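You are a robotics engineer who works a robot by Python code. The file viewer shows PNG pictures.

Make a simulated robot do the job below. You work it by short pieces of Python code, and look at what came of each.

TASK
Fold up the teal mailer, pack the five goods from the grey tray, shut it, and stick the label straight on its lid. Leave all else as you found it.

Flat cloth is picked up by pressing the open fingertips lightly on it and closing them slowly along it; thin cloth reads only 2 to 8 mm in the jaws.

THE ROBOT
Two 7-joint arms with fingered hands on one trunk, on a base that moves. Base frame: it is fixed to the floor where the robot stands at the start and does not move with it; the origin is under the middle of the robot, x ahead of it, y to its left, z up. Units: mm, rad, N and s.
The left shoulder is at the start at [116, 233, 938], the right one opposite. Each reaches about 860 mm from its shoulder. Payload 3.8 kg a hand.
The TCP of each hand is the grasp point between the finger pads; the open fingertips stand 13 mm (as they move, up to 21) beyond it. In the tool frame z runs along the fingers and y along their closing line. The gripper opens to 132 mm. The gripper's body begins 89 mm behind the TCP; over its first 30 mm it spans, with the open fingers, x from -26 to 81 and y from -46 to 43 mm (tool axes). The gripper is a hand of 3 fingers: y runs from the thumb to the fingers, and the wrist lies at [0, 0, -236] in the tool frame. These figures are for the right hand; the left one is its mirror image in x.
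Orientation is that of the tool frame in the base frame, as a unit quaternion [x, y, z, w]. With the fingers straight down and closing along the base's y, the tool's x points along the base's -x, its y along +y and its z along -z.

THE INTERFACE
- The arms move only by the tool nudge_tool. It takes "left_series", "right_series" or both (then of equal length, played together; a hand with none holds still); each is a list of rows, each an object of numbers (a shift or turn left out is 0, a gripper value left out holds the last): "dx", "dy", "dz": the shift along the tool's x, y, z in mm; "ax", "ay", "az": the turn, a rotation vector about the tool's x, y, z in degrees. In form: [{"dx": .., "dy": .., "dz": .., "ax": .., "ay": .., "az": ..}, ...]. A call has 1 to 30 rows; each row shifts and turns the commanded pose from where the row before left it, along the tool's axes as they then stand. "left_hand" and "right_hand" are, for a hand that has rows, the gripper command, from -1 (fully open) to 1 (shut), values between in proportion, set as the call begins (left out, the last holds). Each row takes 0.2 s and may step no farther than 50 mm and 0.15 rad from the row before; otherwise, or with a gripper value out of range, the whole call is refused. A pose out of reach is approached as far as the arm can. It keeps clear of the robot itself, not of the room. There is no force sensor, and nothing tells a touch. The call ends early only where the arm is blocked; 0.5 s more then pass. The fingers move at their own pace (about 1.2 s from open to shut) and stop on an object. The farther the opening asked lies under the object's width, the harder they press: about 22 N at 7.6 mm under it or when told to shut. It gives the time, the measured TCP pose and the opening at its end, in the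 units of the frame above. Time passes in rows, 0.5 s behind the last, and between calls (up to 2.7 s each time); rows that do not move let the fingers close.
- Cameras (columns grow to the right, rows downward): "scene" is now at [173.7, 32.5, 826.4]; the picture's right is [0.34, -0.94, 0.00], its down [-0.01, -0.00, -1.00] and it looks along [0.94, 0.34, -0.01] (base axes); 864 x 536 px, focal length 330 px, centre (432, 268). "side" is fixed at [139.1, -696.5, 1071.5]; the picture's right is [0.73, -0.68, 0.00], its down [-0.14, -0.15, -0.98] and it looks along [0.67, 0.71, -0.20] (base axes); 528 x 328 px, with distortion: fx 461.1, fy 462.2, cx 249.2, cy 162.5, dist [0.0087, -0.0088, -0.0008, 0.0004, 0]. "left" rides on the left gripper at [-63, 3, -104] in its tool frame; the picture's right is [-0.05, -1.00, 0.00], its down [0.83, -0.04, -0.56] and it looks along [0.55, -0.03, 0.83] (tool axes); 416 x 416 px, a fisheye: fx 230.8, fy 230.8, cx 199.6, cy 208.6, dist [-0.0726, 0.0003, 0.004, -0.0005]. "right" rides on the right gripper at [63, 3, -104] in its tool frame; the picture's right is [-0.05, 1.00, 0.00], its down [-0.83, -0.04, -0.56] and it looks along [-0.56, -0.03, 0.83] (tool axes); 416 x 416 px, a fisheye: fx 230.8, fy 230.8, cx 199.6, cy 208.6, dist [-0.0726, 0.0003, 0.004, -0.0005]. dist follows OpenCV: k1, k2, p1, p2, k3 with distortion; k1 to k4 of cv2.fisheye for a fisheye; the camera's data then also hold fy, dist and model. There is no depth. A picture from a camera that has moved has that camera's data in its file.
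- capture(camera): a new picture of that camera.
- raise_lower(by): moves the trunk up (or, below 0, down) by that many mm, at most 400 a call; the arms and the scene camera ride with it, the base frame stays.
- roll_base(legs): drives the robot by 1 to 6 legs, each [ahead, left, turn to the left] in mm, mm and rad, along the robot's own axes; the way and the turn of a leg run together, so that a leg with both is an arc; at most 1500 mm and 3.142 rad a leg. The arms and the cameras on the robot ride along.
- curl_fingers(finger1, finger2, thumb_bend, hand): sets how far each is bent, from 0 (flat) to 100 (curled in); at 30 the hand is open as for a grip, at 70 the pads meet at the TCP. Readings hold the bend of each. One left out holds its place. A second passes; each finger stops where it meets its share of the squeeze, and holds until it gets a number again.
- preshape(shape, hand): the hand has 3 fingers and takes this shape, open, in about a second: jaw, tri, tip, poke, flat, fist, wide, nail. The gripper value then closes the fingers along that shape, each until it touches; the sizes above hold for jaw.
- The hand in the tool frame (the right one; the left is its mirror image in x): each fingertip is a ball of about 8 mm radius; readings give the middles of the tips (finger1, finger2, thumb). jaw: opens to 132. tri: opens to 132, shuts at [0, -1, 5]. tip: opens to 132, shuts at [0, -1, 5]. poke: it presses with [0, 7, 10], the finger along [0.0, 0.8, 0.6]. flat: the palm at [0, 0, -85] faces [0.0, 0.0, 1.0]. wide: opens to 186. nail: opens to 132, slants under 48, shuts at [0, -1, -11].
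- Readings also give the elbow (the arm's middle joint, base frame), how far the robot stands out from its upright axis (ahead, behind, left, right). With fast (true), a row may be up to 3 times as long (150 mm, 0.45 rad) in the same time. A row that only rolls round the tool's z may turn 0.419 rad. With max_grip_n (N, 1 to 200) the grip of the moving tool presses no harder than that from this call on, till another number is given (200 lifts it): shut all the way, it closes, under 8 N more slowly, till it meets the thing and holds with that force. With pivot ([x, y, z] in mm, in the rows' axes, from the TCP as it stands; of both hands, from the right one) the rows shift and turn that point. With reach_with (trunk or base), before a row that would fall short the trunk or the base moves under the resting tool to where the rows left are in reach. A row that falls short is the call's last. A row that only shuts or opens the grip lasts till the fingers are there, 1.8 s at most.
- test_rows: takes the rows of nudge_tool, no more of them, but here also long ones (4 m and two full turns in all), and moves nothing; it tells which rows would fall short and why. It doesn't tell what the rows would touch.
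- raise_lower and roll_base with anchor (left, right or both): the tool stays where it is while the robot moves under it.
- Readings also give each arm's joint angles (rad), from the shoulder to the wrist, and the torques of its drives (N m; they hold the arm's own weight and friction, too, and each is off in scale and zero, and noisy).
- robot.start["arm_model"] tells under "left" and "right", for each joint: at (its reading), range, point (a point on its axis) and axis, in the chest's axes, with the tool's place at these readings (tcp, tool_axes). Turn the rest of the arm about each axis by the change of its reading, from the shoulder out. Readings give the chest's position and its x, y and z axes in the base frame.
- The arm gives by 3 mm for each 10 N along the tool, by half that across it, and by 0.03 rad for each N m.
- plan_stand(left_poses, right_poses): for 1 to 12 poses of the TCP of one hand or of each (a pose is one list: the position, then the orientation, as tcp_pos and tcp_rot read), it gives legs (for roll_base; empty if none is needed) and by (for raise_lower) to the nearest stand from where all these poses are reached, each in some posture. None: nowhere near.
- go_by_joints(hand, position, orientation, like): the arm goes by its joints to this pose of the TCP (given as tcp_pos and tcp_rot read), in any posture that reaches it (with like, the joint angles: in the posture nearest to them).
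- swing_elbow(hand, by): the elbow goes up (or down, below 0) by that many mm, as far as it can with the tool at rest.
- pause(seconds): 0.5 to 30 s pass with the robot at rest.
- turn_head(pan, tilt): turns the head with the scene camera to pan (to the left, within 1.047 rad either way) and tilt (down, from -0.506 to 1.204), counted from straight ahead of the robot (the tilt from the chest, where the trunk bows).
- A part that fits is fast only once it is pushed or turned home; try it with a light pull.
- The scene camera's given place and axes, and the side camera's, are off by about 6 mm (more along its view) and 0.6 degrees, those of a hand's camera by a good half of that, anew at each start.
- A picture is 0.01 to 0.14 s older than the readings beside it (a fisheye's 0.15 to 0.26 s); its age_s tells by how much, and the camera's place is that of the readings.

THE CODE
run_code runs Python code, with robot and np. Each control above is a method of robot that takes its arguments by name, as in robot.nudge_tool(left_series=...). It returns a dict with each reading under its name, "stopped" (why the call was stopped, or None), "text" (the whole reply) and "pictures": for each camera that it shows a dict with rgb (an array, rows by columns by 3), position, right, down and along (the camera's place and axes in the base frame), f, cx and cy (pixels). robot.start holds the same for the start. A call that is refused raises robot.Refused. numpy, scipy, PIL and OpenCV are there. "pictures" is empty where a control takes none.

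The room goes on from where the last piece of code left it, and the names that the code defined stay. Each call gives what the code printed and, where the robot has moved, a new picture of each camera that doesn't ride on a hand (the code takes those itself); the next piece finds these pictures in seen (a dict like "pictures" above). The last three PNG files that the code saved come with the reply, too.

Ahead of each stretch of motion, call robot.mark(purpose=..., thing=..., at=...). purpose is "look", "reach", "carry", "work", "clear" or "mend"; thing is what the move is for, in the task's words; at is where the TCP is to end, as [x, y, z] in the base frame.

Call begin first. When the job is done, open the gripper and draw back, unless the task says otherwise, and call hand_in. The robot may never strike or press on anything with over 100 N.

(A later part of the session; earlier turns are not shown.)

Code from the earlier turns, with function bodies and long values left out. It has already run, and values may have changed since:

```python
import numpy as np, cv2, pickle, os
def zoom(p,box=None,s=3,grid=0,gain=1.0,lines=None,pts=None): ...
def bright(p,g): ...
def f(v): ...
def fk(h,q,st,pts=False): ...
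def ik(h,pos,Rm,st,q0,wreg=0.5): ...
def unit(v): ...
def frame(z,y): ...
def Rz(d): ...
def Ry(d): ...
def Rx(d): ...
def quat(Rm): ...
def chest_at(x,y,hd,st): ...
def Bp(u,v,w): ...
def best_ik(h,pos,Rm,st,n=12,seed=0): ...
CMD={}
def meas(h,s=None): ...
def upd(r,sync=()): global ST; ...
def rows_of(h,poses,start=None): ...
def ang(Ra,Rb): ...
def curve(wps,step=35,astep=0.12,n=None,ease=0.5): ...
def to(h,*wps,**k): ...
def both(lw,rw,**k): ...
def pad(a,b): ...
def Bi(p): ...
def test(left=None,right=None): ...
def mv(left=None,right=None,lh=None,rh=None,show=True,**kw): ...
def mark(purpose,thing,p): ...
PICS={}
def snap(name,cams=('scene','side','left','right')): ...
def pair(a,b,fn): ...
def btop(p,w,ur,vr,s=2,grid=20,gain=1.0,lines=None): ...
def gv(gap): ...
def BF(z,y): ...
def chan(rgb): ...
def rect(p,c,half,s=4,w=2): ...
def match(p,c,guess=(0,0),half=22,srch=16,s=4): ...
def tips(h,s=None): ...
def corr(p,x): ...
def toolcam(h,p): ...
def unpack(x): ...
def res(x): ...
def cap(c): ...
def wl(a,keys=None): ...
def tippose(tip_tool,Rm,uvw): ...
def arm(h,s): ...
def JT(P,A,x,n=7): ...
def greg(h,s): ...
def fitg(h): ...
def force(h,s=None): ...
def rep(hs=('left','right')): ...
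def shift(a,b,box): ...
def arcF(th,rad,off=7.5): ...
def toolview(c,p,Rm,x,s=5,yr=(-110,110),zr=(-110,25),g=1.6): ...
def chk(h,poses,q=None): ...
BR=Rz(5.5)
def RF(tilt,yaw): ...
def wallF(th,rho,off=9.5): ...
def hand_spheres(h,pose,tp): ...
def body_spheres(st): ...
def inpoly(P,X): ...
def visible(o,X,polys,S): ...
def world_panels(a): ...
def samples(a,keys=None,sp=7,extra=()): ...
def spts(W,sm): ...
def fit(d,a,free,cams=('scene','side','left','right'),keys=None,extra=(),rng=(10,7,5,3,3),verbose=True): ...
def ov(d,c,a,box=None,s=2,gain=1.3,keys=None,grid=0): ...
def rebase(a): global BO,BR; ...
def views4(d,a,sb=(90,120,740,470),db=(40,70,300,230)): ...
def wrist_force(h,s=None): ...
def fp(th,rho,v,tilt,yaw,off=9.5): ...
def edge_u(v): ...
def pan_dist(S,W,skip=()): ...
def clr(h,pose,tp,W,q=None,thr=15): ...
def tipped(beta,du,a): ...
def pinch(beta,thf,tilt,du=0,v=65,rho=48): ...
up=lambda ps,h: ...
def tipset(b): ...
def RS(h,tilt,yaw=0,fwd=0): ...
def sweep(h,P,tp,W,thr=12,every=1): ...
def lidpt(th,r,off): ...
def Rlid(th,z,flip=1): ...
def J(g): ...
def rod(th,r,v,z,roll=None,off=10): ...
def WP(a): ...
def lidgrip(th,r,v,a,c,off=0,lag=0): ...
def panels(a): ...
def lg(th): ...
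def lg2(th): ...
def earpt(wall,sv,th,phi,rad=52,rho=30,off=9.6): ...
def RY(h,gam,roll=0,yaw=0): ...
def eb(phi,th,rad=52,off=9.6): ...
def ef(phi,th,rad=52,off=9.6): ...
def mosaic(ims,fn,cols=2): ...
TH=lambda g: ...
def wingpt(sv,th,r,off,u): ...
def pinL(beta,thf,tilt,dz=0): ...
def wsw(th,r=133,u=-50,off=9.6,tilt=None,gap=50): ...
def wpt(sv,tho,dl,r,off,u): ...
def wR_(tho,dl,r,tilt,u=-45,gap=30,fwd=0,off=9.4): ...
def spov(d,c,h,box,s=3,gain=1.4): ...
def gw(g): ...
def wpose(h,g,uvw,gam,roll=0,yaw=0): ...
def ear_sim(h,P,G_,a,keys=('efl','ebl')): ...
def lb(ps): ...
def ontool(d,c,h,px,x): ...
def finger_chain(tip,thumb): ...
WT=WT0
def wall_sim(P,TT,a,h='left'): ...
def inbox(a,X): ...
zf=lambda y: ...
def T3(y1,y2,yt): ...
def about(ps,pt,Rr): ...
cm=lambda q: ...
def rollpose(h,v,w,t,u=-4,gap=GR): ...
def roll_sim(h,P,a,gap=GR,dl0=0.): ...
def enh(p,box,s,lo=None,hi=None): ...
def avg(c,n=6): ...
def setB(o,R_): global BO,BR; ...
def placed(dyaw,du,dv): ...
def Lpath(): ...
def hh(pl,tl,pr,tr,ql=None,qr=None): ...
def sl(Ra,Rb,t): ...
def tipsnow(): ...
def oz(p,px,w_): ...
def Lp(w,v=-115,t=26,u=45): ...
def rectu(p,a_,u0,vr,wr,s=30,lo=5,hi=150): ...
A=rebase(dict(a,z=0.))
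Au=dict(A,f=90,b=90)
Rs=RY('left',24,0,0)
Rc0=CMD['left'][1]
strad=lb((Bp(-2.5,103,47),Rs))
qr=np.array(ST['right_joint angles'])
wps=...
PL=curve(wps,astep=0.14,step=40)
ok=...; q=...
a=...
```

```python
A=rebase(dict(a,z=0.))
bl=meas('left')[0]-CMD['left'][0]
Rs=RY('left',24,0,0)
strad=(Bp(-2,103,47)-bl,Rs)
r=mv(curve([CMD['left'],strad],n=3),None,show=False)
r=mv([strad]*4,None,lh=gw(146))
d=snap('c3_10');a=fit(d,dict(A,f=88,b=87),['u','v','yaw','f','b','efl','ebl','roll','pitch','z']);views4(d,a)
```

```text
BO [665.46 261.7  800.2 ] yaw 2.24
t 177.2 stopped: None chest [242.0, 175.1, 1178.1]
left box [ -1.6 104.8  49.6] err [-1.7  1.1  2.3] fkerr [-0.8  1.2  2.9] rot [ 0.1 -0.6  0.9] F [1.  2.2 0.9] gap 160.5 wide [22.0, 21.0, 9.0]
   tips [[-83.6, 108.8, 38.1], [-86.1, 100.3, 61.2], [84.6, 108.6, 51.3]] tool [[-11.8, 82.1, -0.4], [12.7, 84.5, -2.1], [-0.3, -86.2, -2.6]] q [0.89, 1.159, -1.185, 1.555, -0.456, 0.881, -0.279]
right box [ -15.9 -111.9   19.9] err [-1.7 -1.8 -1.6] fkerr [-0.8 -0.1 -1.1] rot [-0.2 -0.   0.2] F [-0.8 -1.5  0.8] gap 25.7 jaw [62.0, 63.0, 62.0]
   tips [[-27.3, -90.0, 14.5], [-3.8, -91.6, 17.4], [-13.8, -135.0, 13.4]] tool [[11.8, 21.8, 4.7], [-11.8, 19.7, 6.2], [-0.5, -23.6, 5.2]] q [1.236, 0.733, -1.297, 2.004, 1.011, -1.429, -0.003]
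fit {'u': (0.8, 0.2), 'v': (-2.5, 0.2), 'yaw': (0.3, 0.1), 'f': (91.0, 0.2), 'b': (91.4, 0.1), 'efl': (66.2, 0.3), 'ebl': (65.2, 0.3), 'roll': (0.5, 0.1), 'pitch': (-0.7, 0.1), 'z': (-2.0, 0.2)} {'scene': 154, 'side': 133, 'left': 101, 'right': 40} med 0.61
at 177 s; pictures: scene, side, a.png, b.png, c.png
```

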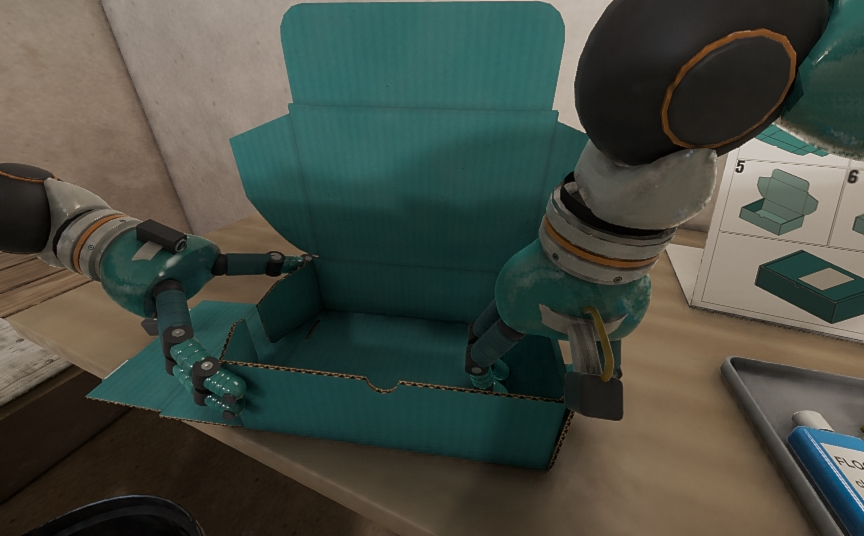

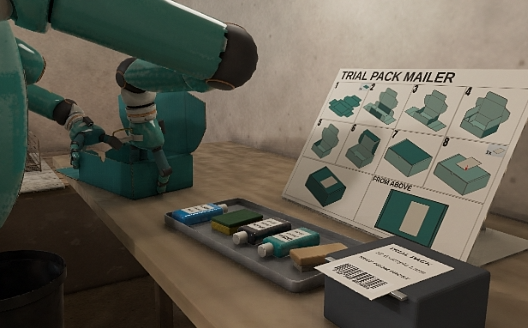

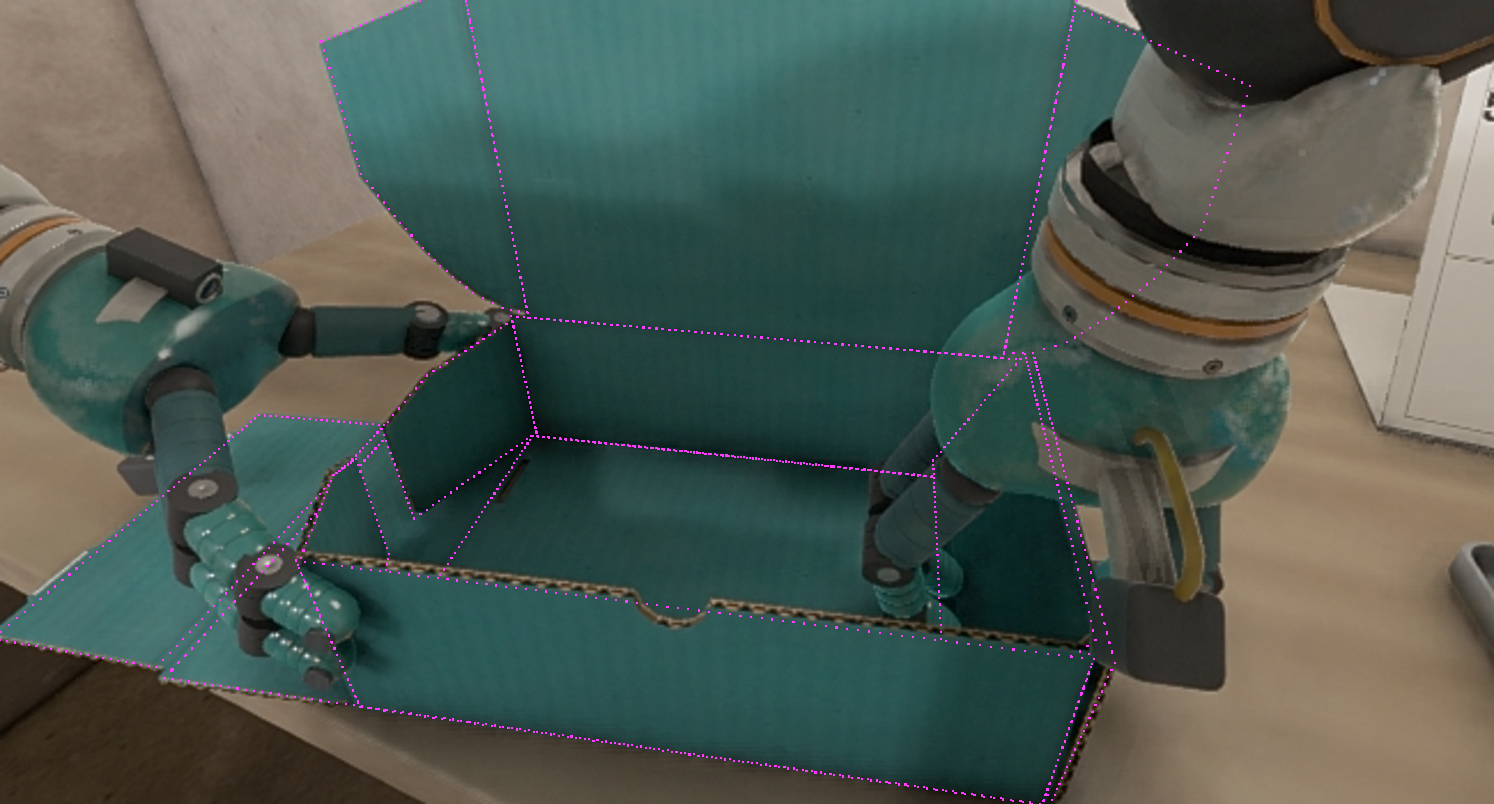

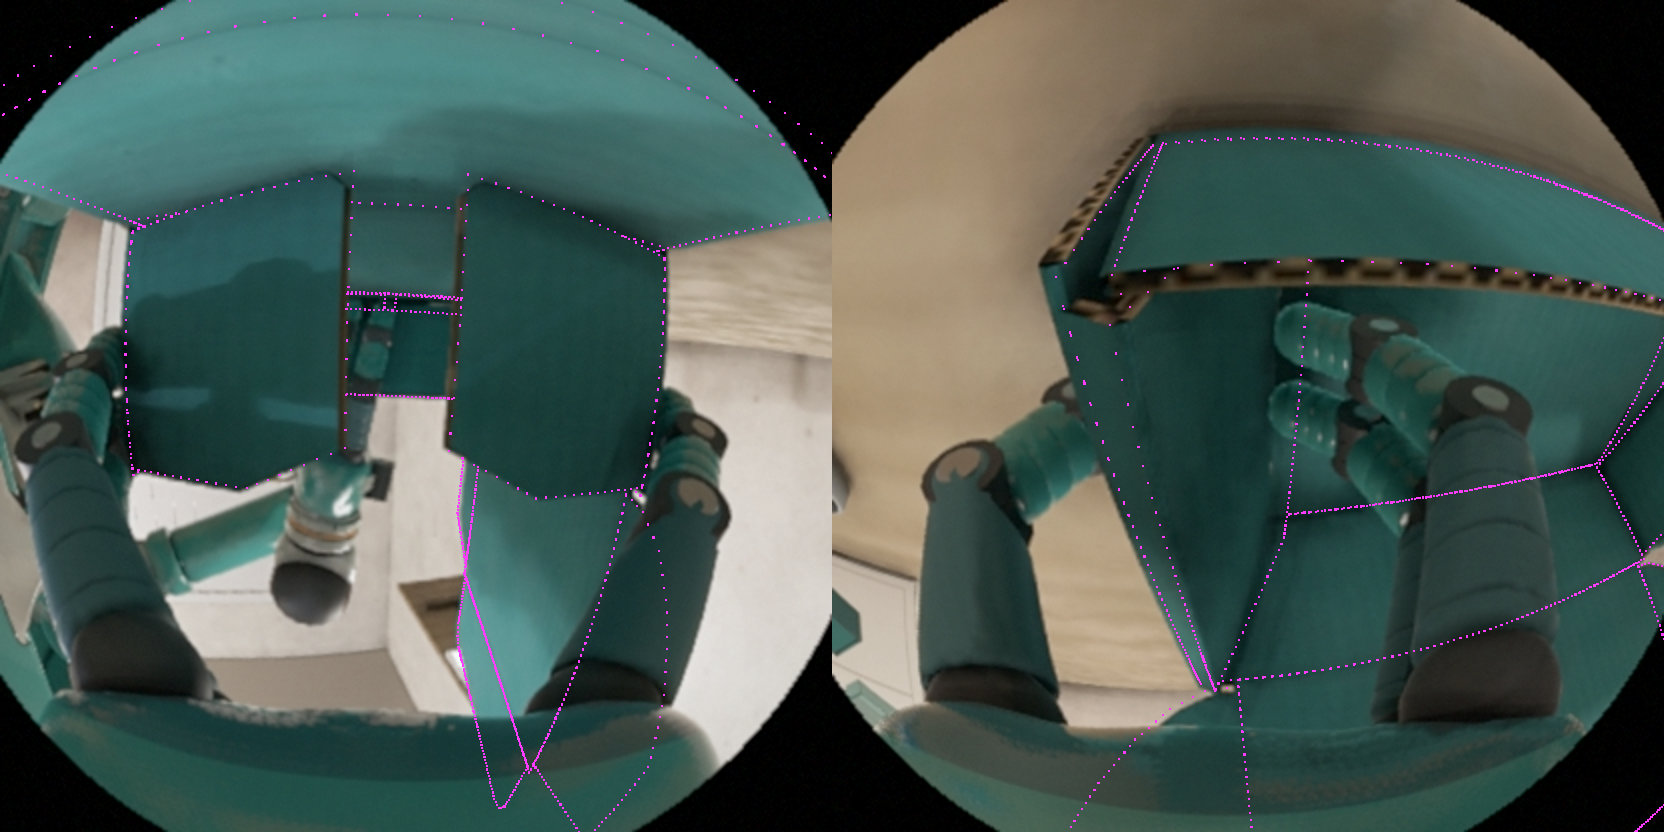

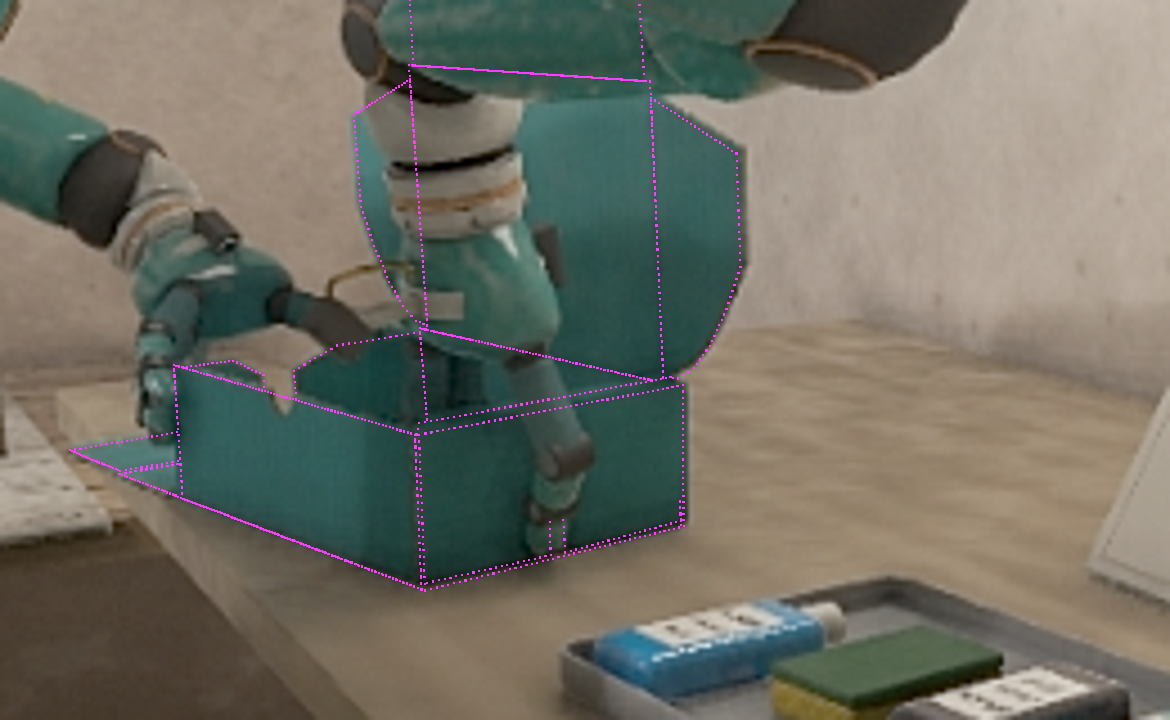

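```python
A=rebase(dict(a,z=0.,roll=0.,pitch=0.))
pR=(Bp(-14,-116,22.5),RS('right',3,0,11))
print(Bi(CMD['right'][0]).round(1))
mark('work','right inner wall of the mailer (press it out against the ears)',pR[0])
r=mv(None,curve([CMD['right'],pR],n=2)+[pR]*3,rh=1,max_grip_n=200)
d=snap('c3_11')
pl=avg('left',8);pr=avg('right',6)
pair(enh(pl,(165,135,245,215),9,5,120),enh(pr,(130,70,260,200),5.5,5,140),'a.png')
```

```text
BO [666.36 259.19 800.2 ] yaw 2.55
[ -15.6 -107.5   21.5]
t 178.6 stopped: None chest [242.1, 174.9, 1178.0]
left box [ -2.2 107.9  49.1] err [-2.1  1.6  1.8] fkerr [-1.6  1.5  2.7] rot [ 0.2 -0.6  0.7] F [0.2 4.6 1.6] gap 157.2 wide [23.0, 22.0, 10.0]
   tips [[-84.8, 111.7, 37.7], [-85.1, 102.9, 59.5], [84.0, 111.1, 50.8]] tool [[-11.4, 82.7, 0.3], [12.1, 82.9, -0.6], [-0.3, -86.2, -2.6]] q [0.89, 1.159, -1.185, 1.553, -0.456, 0.887, -0.279]
right box [ -14.2 -117.1   19.6] err [-0.2 -1.1 -2.9] fkerr [-0.5 -1.4 -2.9] rot [-0.2  0.  -0.3] F [-1.2 -4.5 -1. ] gap 12.3 jaw [70.0, 70.0, 67.0]
   tips [[-25.1, -108.8, 14.8], [-1.6, -108.2, 18.1], [-14.1, -129.1, 16.8]] tool [[11.7, 8.1, 3.0], [-12.0, 8.7, 4.3], [0.4, -12.1, 2.2]] q [1.236, 0.745, -1.299, 2.005, 1.014, -1.445, 0.002]
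at 179 s; pictures: scene, side, a.png
```

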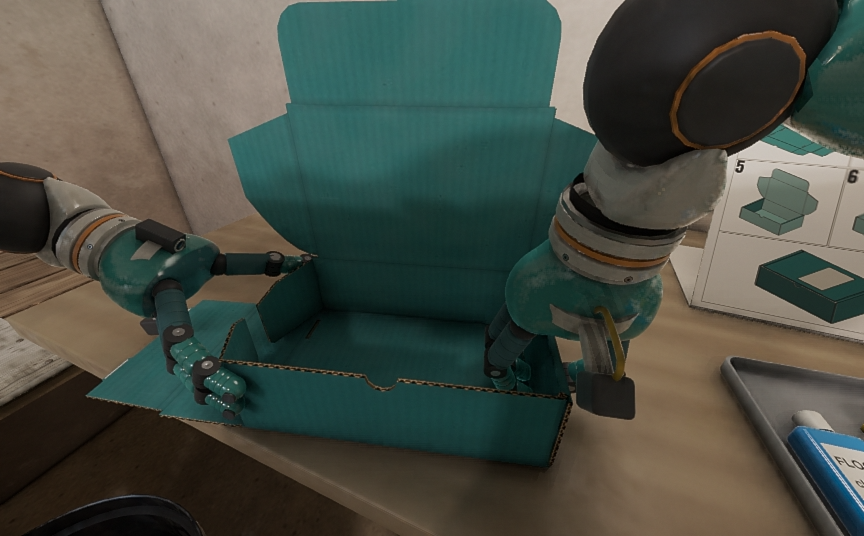

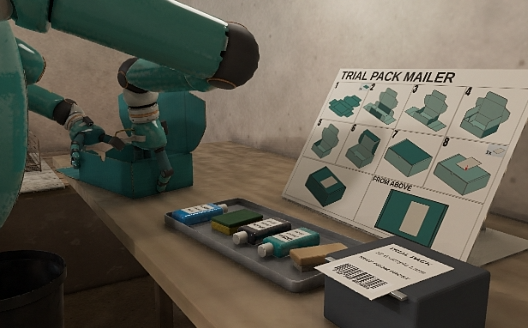

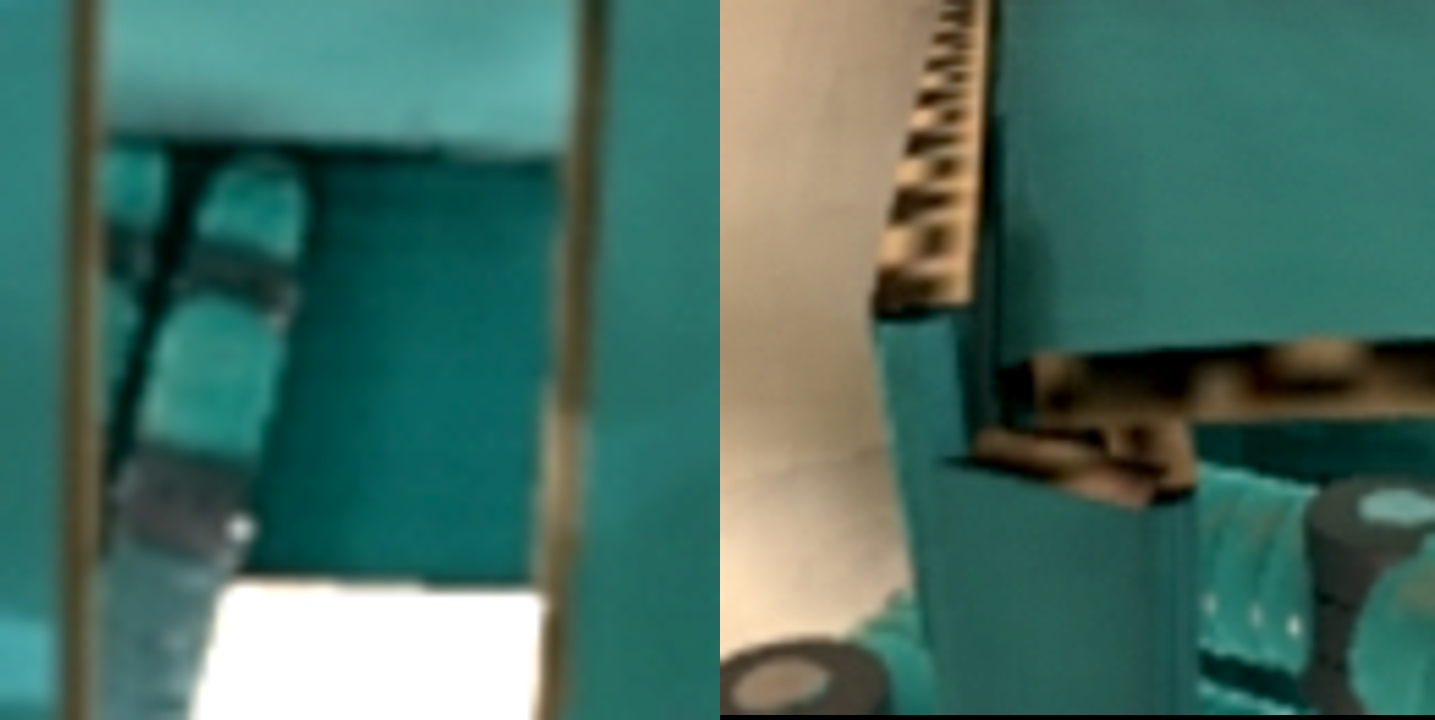

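```python
P=[(Bp(-14,-117,w_),pR[1]) for w_ in (19,15,11,9)]
mark('work','right inner wall of the mailer (press it down into the slots)',P[-1][0])
r=mv(None,P)
d=snap('c3_12')
pl=avg('left',8);pr=avg('right',6)
pair(enh(pl,(165,135,245,215),9,5,120),enh(pr,(130,70,260,200),5.5,5,140),'a.png')
```

```text
t 179.7 stopped: None chest [240.9, 174.6, 1177.8]
left box [ -4.1 107.7  50.6] err [-4.   1.4  3.3] fkerr [-2.8  0.8  1.9] rot [ 0.1 -0.4  0.5] F [0.  3.9 2.7] gap 155.7 wide [24.0, 23.0, 9.0]
   tips [[-84.8, 111.2, 38.8], [-86.3, 104.4, 61.5], [83.7, 111.1, 52.9]] tool [[-11.8, 80.8, 1.1], [11.7, 82.1, -2.0], [0.3, -87.8, -3.5]] q [0.892, 1.155, -1.189, 1.548, -0.457, 0.892, -0.278]
right box [ -14.3 -117.8   15.5] err [-0.3 -0.8  6.5] fkerr [-0.2  0.1  6.5] rot [ 0.2 -0.3 -0.2] F [-2.7 -5.2 20.4] gap 13.6 jaw [70.0, 70.0, 67.0]
   tips [[-24.9, -108.5, 12.1], [-1.6, -108.5, 16.5], [-14.1, -128.4, 13.1]] tool [[11.1, 9.1, 1.8], [-12.6, 9.2, 2.0], [0.2, -10.8, 1.8]] q [1.225, 0.745, -1.302, 2.0, 1.0, -1.429, -0.003]
at 180 s; pictures: scene, side, a.png
```

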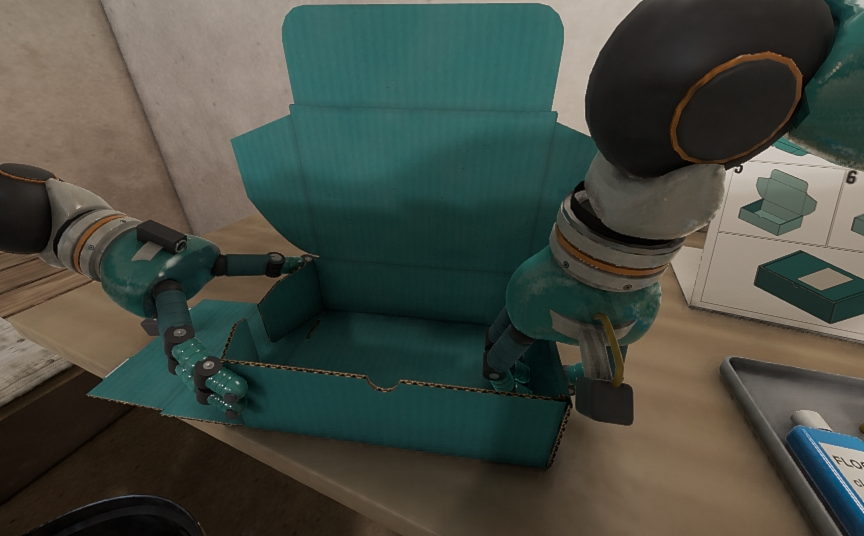

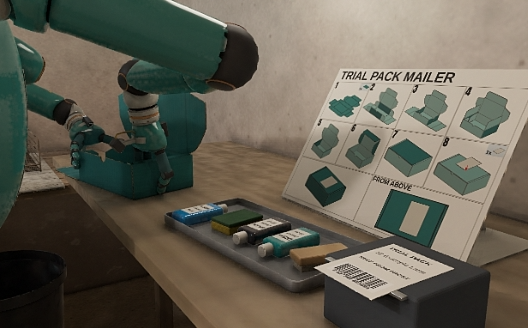

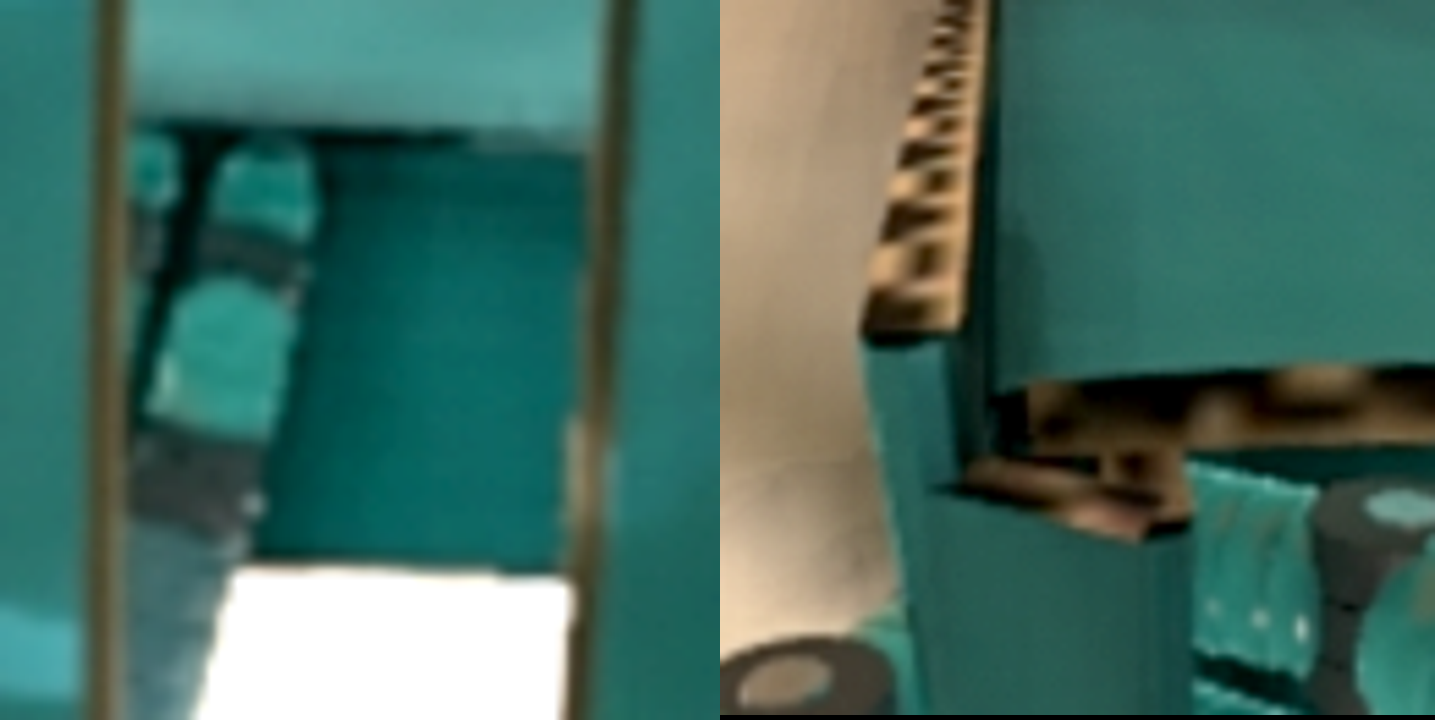

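```python
a=fit(d,dict(A,f=91,b=91),['u','v','yaw','f','b','efl','ebl'],cams=('scene','side','left'));A=rebase(dict(a,z=0.,sr=65.,ir=116.,**{'or':90.}))
Wp=WP(A);Wl={k:Wp[k] for k in ('lid','tuck','dr','b')}
tl=[[-11.8,1.1,3.6],[11.9,1.3,4.4],[0.2,-3.3,2.3]];tr=ST['right_fingertips'];qr=np.array(ST['right_joint angles'])
pRh=(Bp(*(Bi(CMD['right'][0])[:2]),17.5),CMD['right'][1])
res_=[]
for uL in (30,36,42,48,54):
  for tL in (22,28,34,40,46):
    for fL in (0,6,12,18,24):
        pL=tippose((0,0,3.5),RS('left',tL,0,fL),(uL,-115,84))
        c1=hh(pL,tl,pRh,tr)[0];c2=min(v[0] for v in pan_dist(hand_spheres('left',pL,tl),Wl).values())
        res_.append((round(min(c1,c2),1),uL,tL,fL,c1,round(c2,1)))
for tL in (22,28,34,40,46): print(sorted([x for x in res_ if x[2]==tL])[-2:])
```

```text
fit {'u': (0.0, 0.2), 'v': (-0.4, 0.3), 'yaw': (-0.1, 0.1), 'f': (93.2, 0.2), 'b': (91.8, 0.1), 'efl': (65.3, 0.4), 'ebl': (66.2, 0.3)} {'scene': 149, 'side': 139, 'left': 102} med 0.54
BO [666.42 258.76 800.2 ] yaw 2.49
[(-5.3, 48, 22, 12, -5.3, np.float64(-0.8)), (-3.7, 36, 22, 6, -3.7, np.float64(-1.1))]
[(np.float64(-1.8), 48, 28, 12, 0.9, np.float64(-1.8)), (np.float64(-1.6), 36, 28, 6, -1.4, np.float64(-1.6))]
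[(-2.3, 36, 34, 6, -2.3, np.float64(-2.1)), (np.float64(-1.4), 54, 34, 18, 2.0, np.float64(-1.4))]
[(-2.0, 54, 40, 24, -2.0, np.float64(-1.0)), (np.float64(-1.4), 54, 40, 18, 3.1, np.float64(-1.4))]
[(-1.2, 48, 46, 18, -1.2, np.float64(3.4)), (np.float64(-0.9), 54, 46, 24, -0.4, np.float64(-0.9))]
at 180 s; pictures: none, as the robot has not moved
```

```python
Wl={k:Wp[k] for k in ('lid','tuck','dr')}
for tR in (3,12,20):
  pRh=(Bp(*(Bi(CMD['right'][0])[:2]),18.5),RS('right',tR,0,11))
  res_=[]
  for uL in (30,36,42,48,52):
    for tL in (22,28,34,40):
      for fL in (0,4,8,12,16):
        pL=tippose((0,0,3.5),RS('left',tL,0,fL),(uL,-115,84))
        c1=hh(pL,tl,pRh,tr);c2=min(v[0] for v in pan_dist(hand_spheres('left',pL,tl),Wl).values())
        res_.append((round(min(c1[0]-6,c2+4),1),uL,tL,fL,c1,round(float(c2),1)))
  print(tR)
  for tL in (22,28,34,40): print('  ',sorted([x for x in res_ if x[2]==tL])[-1:])
```

```text
3
   [(-7.4, 42, 22, 4, (-1.4, 55, 52), -11.2)]
   [(-4.6, 42, 28, 8, (1.4, 3, 57), -3.7)]
   [(-2.9, 48, 34, 12, (3.1, 3, 57), -3.0)]
   [(-2.9, 52, 40, 16, (3.1, 4, 57), -1.5)]
12
   [(np.float64(-0.8), 52, 22, 12, (7.5, 4, 57), -4.8)]
   [(-1.6, 52, 28, 16, (4.4, 4, 57), 0.4)]
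   [(0.4, 52, 34, 16, (6.4, 4, 57), 0.4)]
   [(np.float64(2.5), 52, 40, 16, (9.8, 4, 57), -1.5)]
20
   [(2.4, 52, 22, 16, (8.4, 4, 57), 0.4)]
   [(np.float64(4.4), 52, 28, 16, (11.8, 4, 57), 0.4)]
   [(7.7, 48, 34, 16, (13.7, 4, 57), 4.4)]
   [(8.7, 42, 40, 16, (14.7, 4, 47), 8.5)]
at 180 s; pictures: none, as the robot has not moved
```

```python
uv_=Bi(CMD['right'][0])[:2];print(uv_)
for tR,fR,uL,tL,fL in [(18,15,46,28,12),(18,18,44,28,12),(20,18,46,26,12),(16,20,44,28,12),(18,20,40,26,10)]:
    pRh=(Bp(uv_[0],uv_[1],21),RS('right',tR,0,fR));pL=tippose((0,0,3.5),RS('left',tL,0,fL),(uL,-115,84))
    qr=chk('right',[pRh]);ql=chk('left',curve([CMD['left'],(Bp(-20,120,140),sl(CMD['left'][1],pL[1],0.4)),pL]))
    print(tR,fR,uL,tL,fL,hh(pL,tl,pRh,tr,ql,qr),{k:round(float(v[0]),1) for k,v in pan_dist(hand_spheres('left',pL,tl),Wl).items()},{k:(float(v[0]),v[1]) for k,v in clr('right',pRh,tr,Wp,qr,6).items()})
```

```text
[ -13.93 -116.58]
right q [ 1.09  0.91 -1.24  2.12  0.91 -1.15 -0.08] maxerr 0.0 margin 0.4 j 4 elbow [ 559. -227. 1076.] wrist [ 603.   66. 1038.]
left q [ 2.19  0.43 -2.33  1.72 -0.49  0.09  2.19] maxerr 0.0 margin 0.2 j 3 elbow [ 560.  407. 1325.] wrist [ 669.  256. 1091.]
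18 15 46 28 12 (14.5, 4, 57) {'lid': 0.2, 'tuck': 15.6, 'dr': 6.2} {'efr': (-1.0, 'th.14'), 'ebr': (1.9, 'f2.14'), 'or': (-3.5, 'th.14'), 'sr': (3.6, 'f1.2'), 'ir': (-2.0, 'f1.14')}
right q [ 1.08  0.91 -1.25  2.15  0.83 -1.15 -0.05] maxerr 0.0 margin 0.37 j 4 elbow [ 556. -229. 1073.] wrist [ 591.   66. 1035.]
left q [ 2.19  0.43 -2.33  1.72 -0.48  0.08  2.19] maxerr 0.0 margin 0.19 j 3 elbow [ 559.  406. 1327.] wrist [ 667.  256. 1091.]
18 18 44 28 12 (18.1, 4, 57) {'lid': 2.2, 'tuck': 17.4, 'dr': 8.2} {'efr': (-1.0, 'th.14'), 'ebr': (2.0, 'f2.14'), 'or': (-3.5, 'th.14'), 'sr': (2.5, 'f1.2'), 'ir': (-2.0, 'f1.14')}
right q [ 1.06  0.93 -1.24  2.15  0.83 -1.11 -0.07] maxerr 0.0 margin 0.36 j 4 elbow [ 551. -236. 1073.] wrist [ 593.   58. 1032.]
left q [ 2.22  0.4  -2.35  1.71 -0.5   0.11  2.25] maxerr 0.0 margin 0.16 j 3 elbow [ 557.  395. 1331.] wrist [ 668.  249. 1095.]
20 18 46 26 12 (20.5, 4, 57) {'lid': 0.6, 'tuck': 14.9, 'dr': 6.2} {'efr': (-1.1, 'th.14'), 'ebr': (2.0, 'f2.14'), 'or': (-3.6, 'th.14'), 'sr': (1.0, 'f1.2'), 'ir': (-2.0, 'f1.14')}
right q [ 1.09  0.89 -1.27  2.16  0.77 -1.2  -0.  ] maxerr 0.0 margin 0.35 j 4 elbow [ 560. -223. 1071.] wrist [ 583.   73. 1035.]
left q [ 2.19  0.43 -2.33  1.72 -0.48  0.08  2.19] maxerr 0.0 margin 0.19 j 3 elbow [ 559.  406. 1327.] wrist [ 667.  256. 1091.]
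16 20 44 28 12 (20.5, 4, 57) {'lid': 2.2, 'tuck': 17.4, 'dr': 8.2} {'efr': (-0.8, 'th.14'), 'ebr': (2.1, 'f2.14'), 'or': (-3.3, 'th.14'), 'sr': (3.6, 'f1.2'), 'ir': (-1.9, 'f1.14')}
right q [ 1.07  0.91 -1.26  2.17  0.77 -1.16 -0.02] maxerr 0.0 margin 0.35 j 4 elbow [ 555. -230. 1071.] wrist [ 584.   65. 1032.]
left q [ 2.19  0.43 -2.3   1.71 -0.65  0.16  2.38] maxerr 0.0 margin 0.19 j 3 elbow [ 559.  406. 1326.] wrist [ 669.  249. 1096.]
18 20 40 26 10 (19.2, 4, 57) {'lid': 2.5, 'tuck': 15.1, 'dr': 12.2} {'efr': (-1.0, 'th.14'), 'ebr': (2.1, 'f2.14'), 'or': (-3.5, 'th.14'), 'sr': (1.7, 'f1.2'), 'ir': (-2.0, 'f1.14')}
at 180 s; pictures: none, as the robot has not moved
```

```python
pRh=(Bp(uv_[0],uv_[1]-0.5,21.5),RS('right',15,0,18))
hov=tippose((0,0,3.5),RS('left',27,0,11),(42,-110,99));hov=(hov[0]-BR@np.array([-0.5,0.7,2.4]),hov[1])
p0,R0=CMD['left']
L1=(Bp(-3,135,58),R0);L2=(Bp(-16,152,80),sl(R0,hov[1],0.04))
PL1=curve([CMD['left'],L1,L2],n=3)
PL2=curve([L2,(Bp(-28,135,125),sl(R0,hov[1],0.26)),(Bp(-14,50,145),sl(R0,hov[1],0.6)),(Bp(22,-45,132),sl(R0,hov[1],0.88)),hov],astep=0.14,step=40)
q=np.array(ST['left_joint angles']);ok=True;qr=chk('right',[pRh])
for i,ps in enumerate(PL1+PL2):
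    q,e=ik('left',ps[0],ps[1],ST,q,0.5)
    o=[]
    for g in ([186] if i<3 else [max(0,186-(i-2)*22),max(0,186-(i-2)*8)]):
        tp=WT(g) if g>130 else J(g)
        o+=[{k:(float(v[0]),v[1]) for k,v in clr('left',ps,tp,Wp,q,10).items()},hh(ps,tp,pRh,tr,q,qr)[0]]
    print(i,Bi(ps[0]).round(),*o)
```

```text
right q [ 1.11  0.88 -1.27  2.14  0.83 -1.22 -0.02] maxerr 0.0 margin 0.37 j 4 elbow [ 563. -219. 1075.] wrist [ 590.   77. 1039.]
0 [ -1. 125.  53.] {} 206.1
1 [ -7. 143.  65.] {} 223.5
2 [-16. 152.  80.] {} 233.5
3 [-19. 151.  90.] {} 220.4 {} 227.3
4 [-23. 148. 103.] {} 208.6 {} 219.1
5 [-26. 142. 116.] {} 199.8 {} 209.9
6 [-28. 135. 125.] {} 192.0 {} 198.0
7 [-27. 122. 132.] {} 180.7 {} 182.5
8 [-24. 103. 138.] {} 164.2 {} 157.2
9 [-20.  79. 143.] {} 145.4 {} 128.9
10 [-15.  54. 145.] {} 127.2 {} 102.1
11 [ -8.  29. 144.] {} 106.1 {} 78.1
12 [  3.   2. 141.] {} 81.7 {} 53.3
13 [ 15. -25. 136.] {} 59.9 {} 33.5
14 [ 24. -50. 131.] {} 43.6 {} 24.8
15 [ 31. -73. 121.] {} 32.6 {} 19.9
16 [ 37. -93. 109.] {'lid': (7.4, 'body12'), 'tuck': (7.8, 'body12')} 26.4 {'lid': (7.4, 'body12'), 'tuck': (7.8, 'body12')} 14.0
17 [  42. -109.  100.] {'lid': (1.6, 'body12'), 'tuck': (6.8, 'body12'), 'dr': (9.8, 'f1.14'), 'sr': (8.0, 'th.14'), 'ir': (8.0, 'th.14')} 18.3 {'lid': (1.6, 'body12'), 'tuck': (6.8, 'body12')} 15.9
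at 180 s; pictures: none, as the robot has not moved
```

```python
mark('reach','top of the right side wall (to press the tabs home)',hov[0])
PR=curve([CMD['right'],(Bp(uv_[0],uv_[1],19),sl(CMD['right'][1],pRh[1],0.3)),pRh],n=4)
r=mv(None,PR,show=False);rep(('right',))
r=mv([CMD['left']]+PL1,None,lh=-1,show=False)
r=mv(PL2,None,lh=1,max_grip_n=200)
d=snap('c3_13');a=fit(d,A,['u','v','yaw','f','b','efl','ebl','roll','pitch','z']);views4(d,a)
```

```text
t 180.9 stopped: None chest [241.4, 173.8, 1177.7]
right box [ -15.  -118.5   19.1] err [-1.1 -1.4 -2.4] fkerr [-0.6 -2.8 -2. ] rot [-0.4  0.4 -0.4] F [-1.2 -6.2 -0.2] gap 12.4 jaw [70.0, 69.0, 67.0]
   tips [[-26.6, -108.3, 15.5], [-3.4, -108.3, 20.9], [-13.9, -128.5, 14.8]] tool [[12.2, 9.8, 2.5], [-11.5, 9.5, 4.3], [0.2, -10.8, 1.8]] q [1.112, 0.883, -1.269, 2.143, 0.829, -1.225, -0.012]
t 186.5 stopped: None chest [240.8, 174.3, 1178.9]
left box [  39.7 -107.8  101.2] err [-2.2  1.3  1.5] fkerr [-1.9  0.8  2.2] rot [ 0.1 -0.4  0.5] F [-0.8 -0.   0.2] gap 93.3 wide [44.0, 43.0, 40.0]
   tips [[25.0, -154.6, 117.0], [48.2, -156.3, 122.3], [45.9, -59.0, 71.3]] tool [[-11.7, 50.0, 4.7], [12.1, 52.0, 5.0], [0.5, -57.3, 5.2]] q [2.225, 0.45, -2.325, 1.754, -0.62, 0.115, 2.353]
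right box [ -15.2 -117.1   18.6] err [-1.3 -0.  -2.9] fkerr [-1.2 -0.2 -1.8] rot [-0.1  0.2 -0.1] F [-1.5 -2.4  1.1] gap 11.9 jaw [70.0, 69.0, 67.0]
   tips [[-25.4, -106.6, 14.1], [-2.9, -106.5, 21.0], [-13.6, -127.3, 13.2]] tool [[11.1, 9.9, 3.8], [-12.5, 9.9, 4.2], [0.1, -11.3, 2.8]] q [1.108, 0.876, -1.272, 2.138, 0.827, -1.222, -0.012]
fit {'u': (-2.4, 0.2), 'v': (3.6, 0.1), 'yaw': (1.9, 0.0), 'f': (93.8, 0.3), 'b': (91.2, 0.1), 'efl': (65.9, 0.3), 'ebl': (69.9, 0.5), 'roll': (0.1, 0.0), 'pitch': (-1.8, 0.1), 'z': (1.5, 0.2)} {'scene': 206, 'side': 142, 'left': 28, 'right': 57} med 0.44
at 187 s; pictures: scene, side, a.png, b.png, c.png
```

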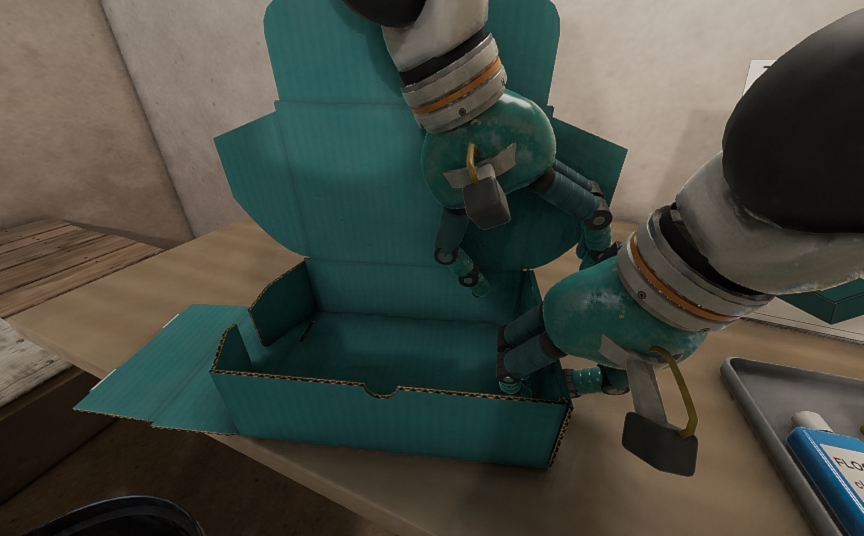

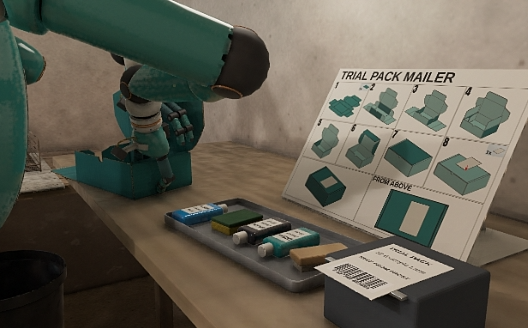

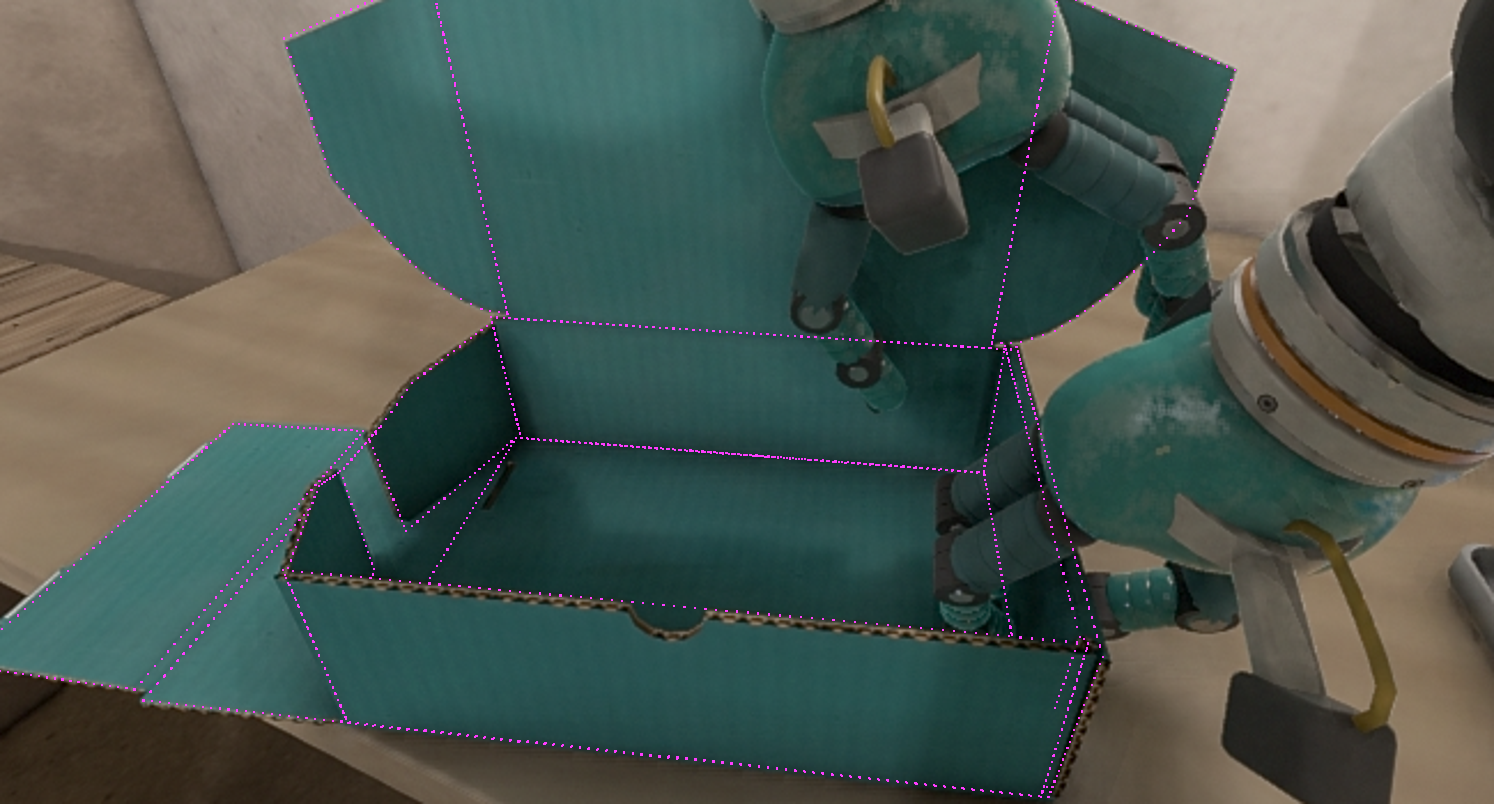

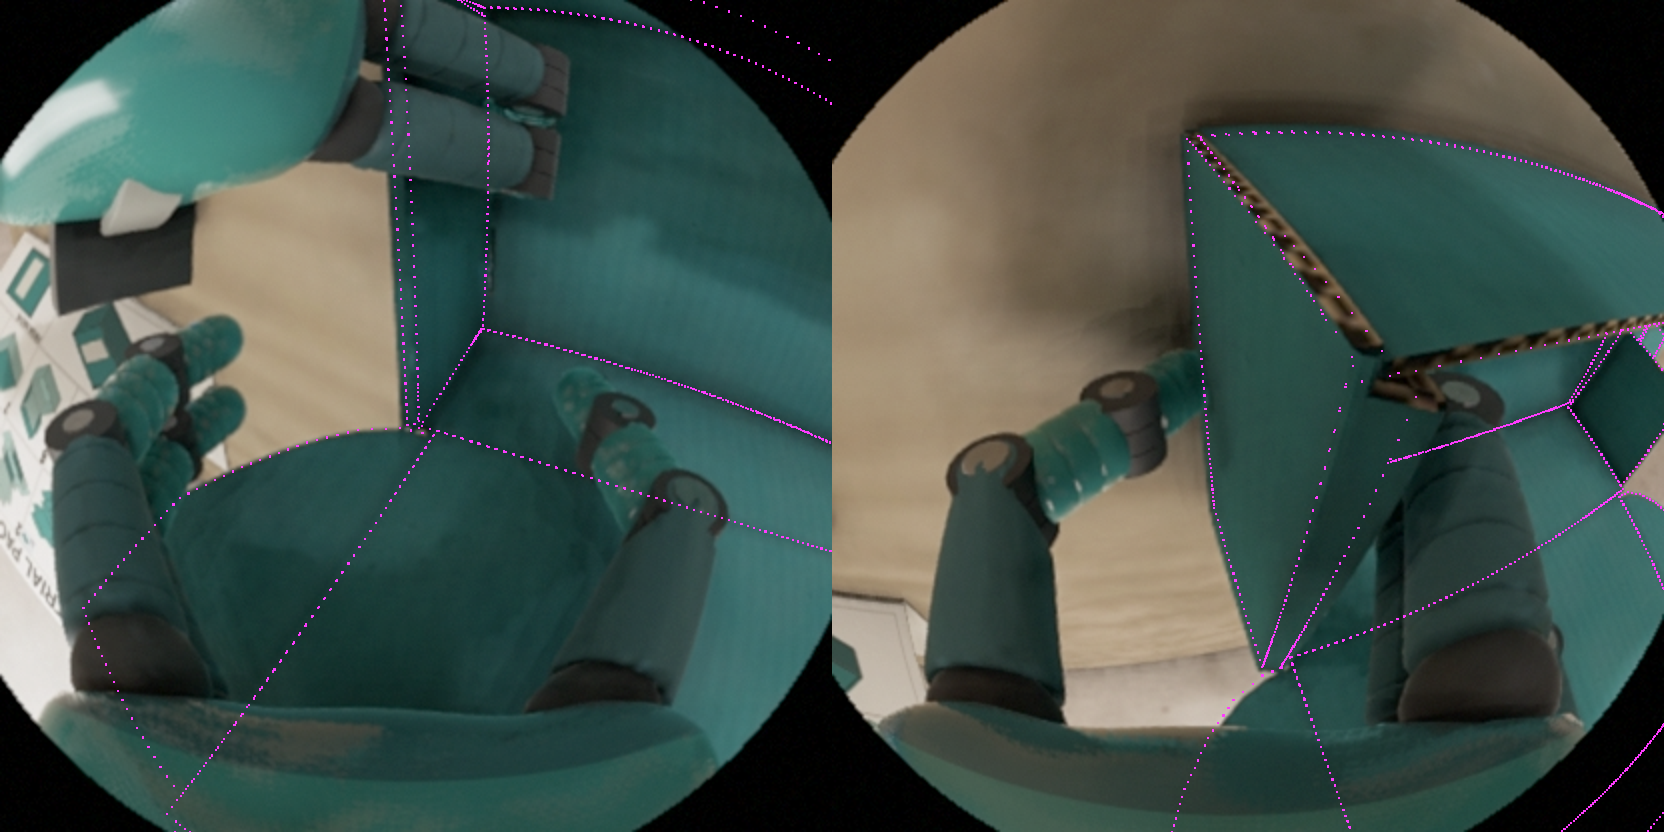

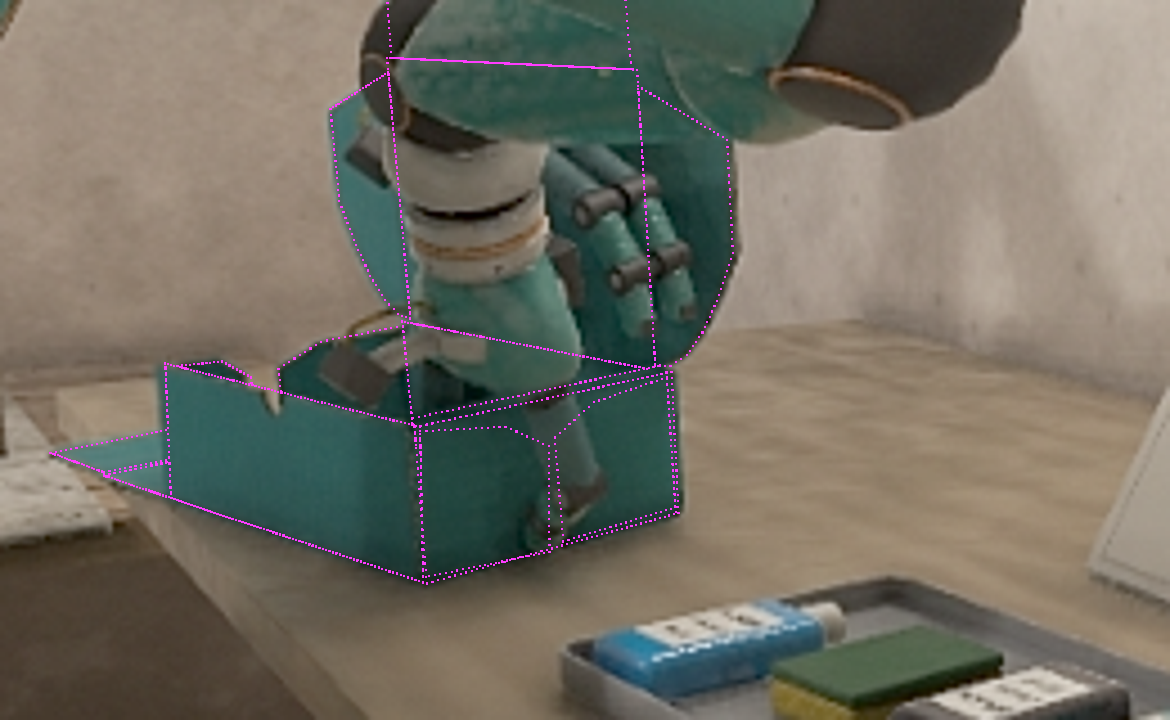

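```python
print(tipsnow())
A=rebase(dict(a,z=0.,pitch=0.,roll=0.,u=a['u']+0.5))
pl=avg('left',4);d=snap('c3_14')
pair(enh(pl,(165,60,285,230),5,5,120),enh(avg('right',4),(230,130,340,240),7,5,140),'a.png')
for nm_,px,w_ in [('L in f',(404,190),79),('L in b',(418,400),81),('L out f',(387,190),77),('L out b',(400,400),79)]:
    print(nm_,oz(PICS['c3_13']['left'],np.array(px)/2,w_).round(1))
print([Bi(x).round(1) for x in tips('right')],Bi(CMD['left'][0]).round(1))
```

```text
{'left': array([[-12.3,  15.9,   4.1],
       [ 11.4,  17.5,   3.2],
       [ -0.5, -22.7,   1.9]]), 'right': array([[ 13. ,   9.8,   3.4],
       [-11.7,  10.3,   5.3],
       [  0.8, -11.4,   2.9]])}
BO [664.34 262.27 800.2 ] yaw 4.42
L in f [ -10.5 -115.8   79. ]
L in b [  57.7 -114.    81. ]
L out f [  -9.6 -121.8   77. ]
L out b [  62.  -121.8   79. ]
[array([ -27.2, -109.3,   14.1]), array([  -4.6, -110. ,   21. ]), array([ -16.1, -130.4,   13.2])] [  40.  -114.1   99.7]
at 190 s; pictures: scene, side, a.png
```

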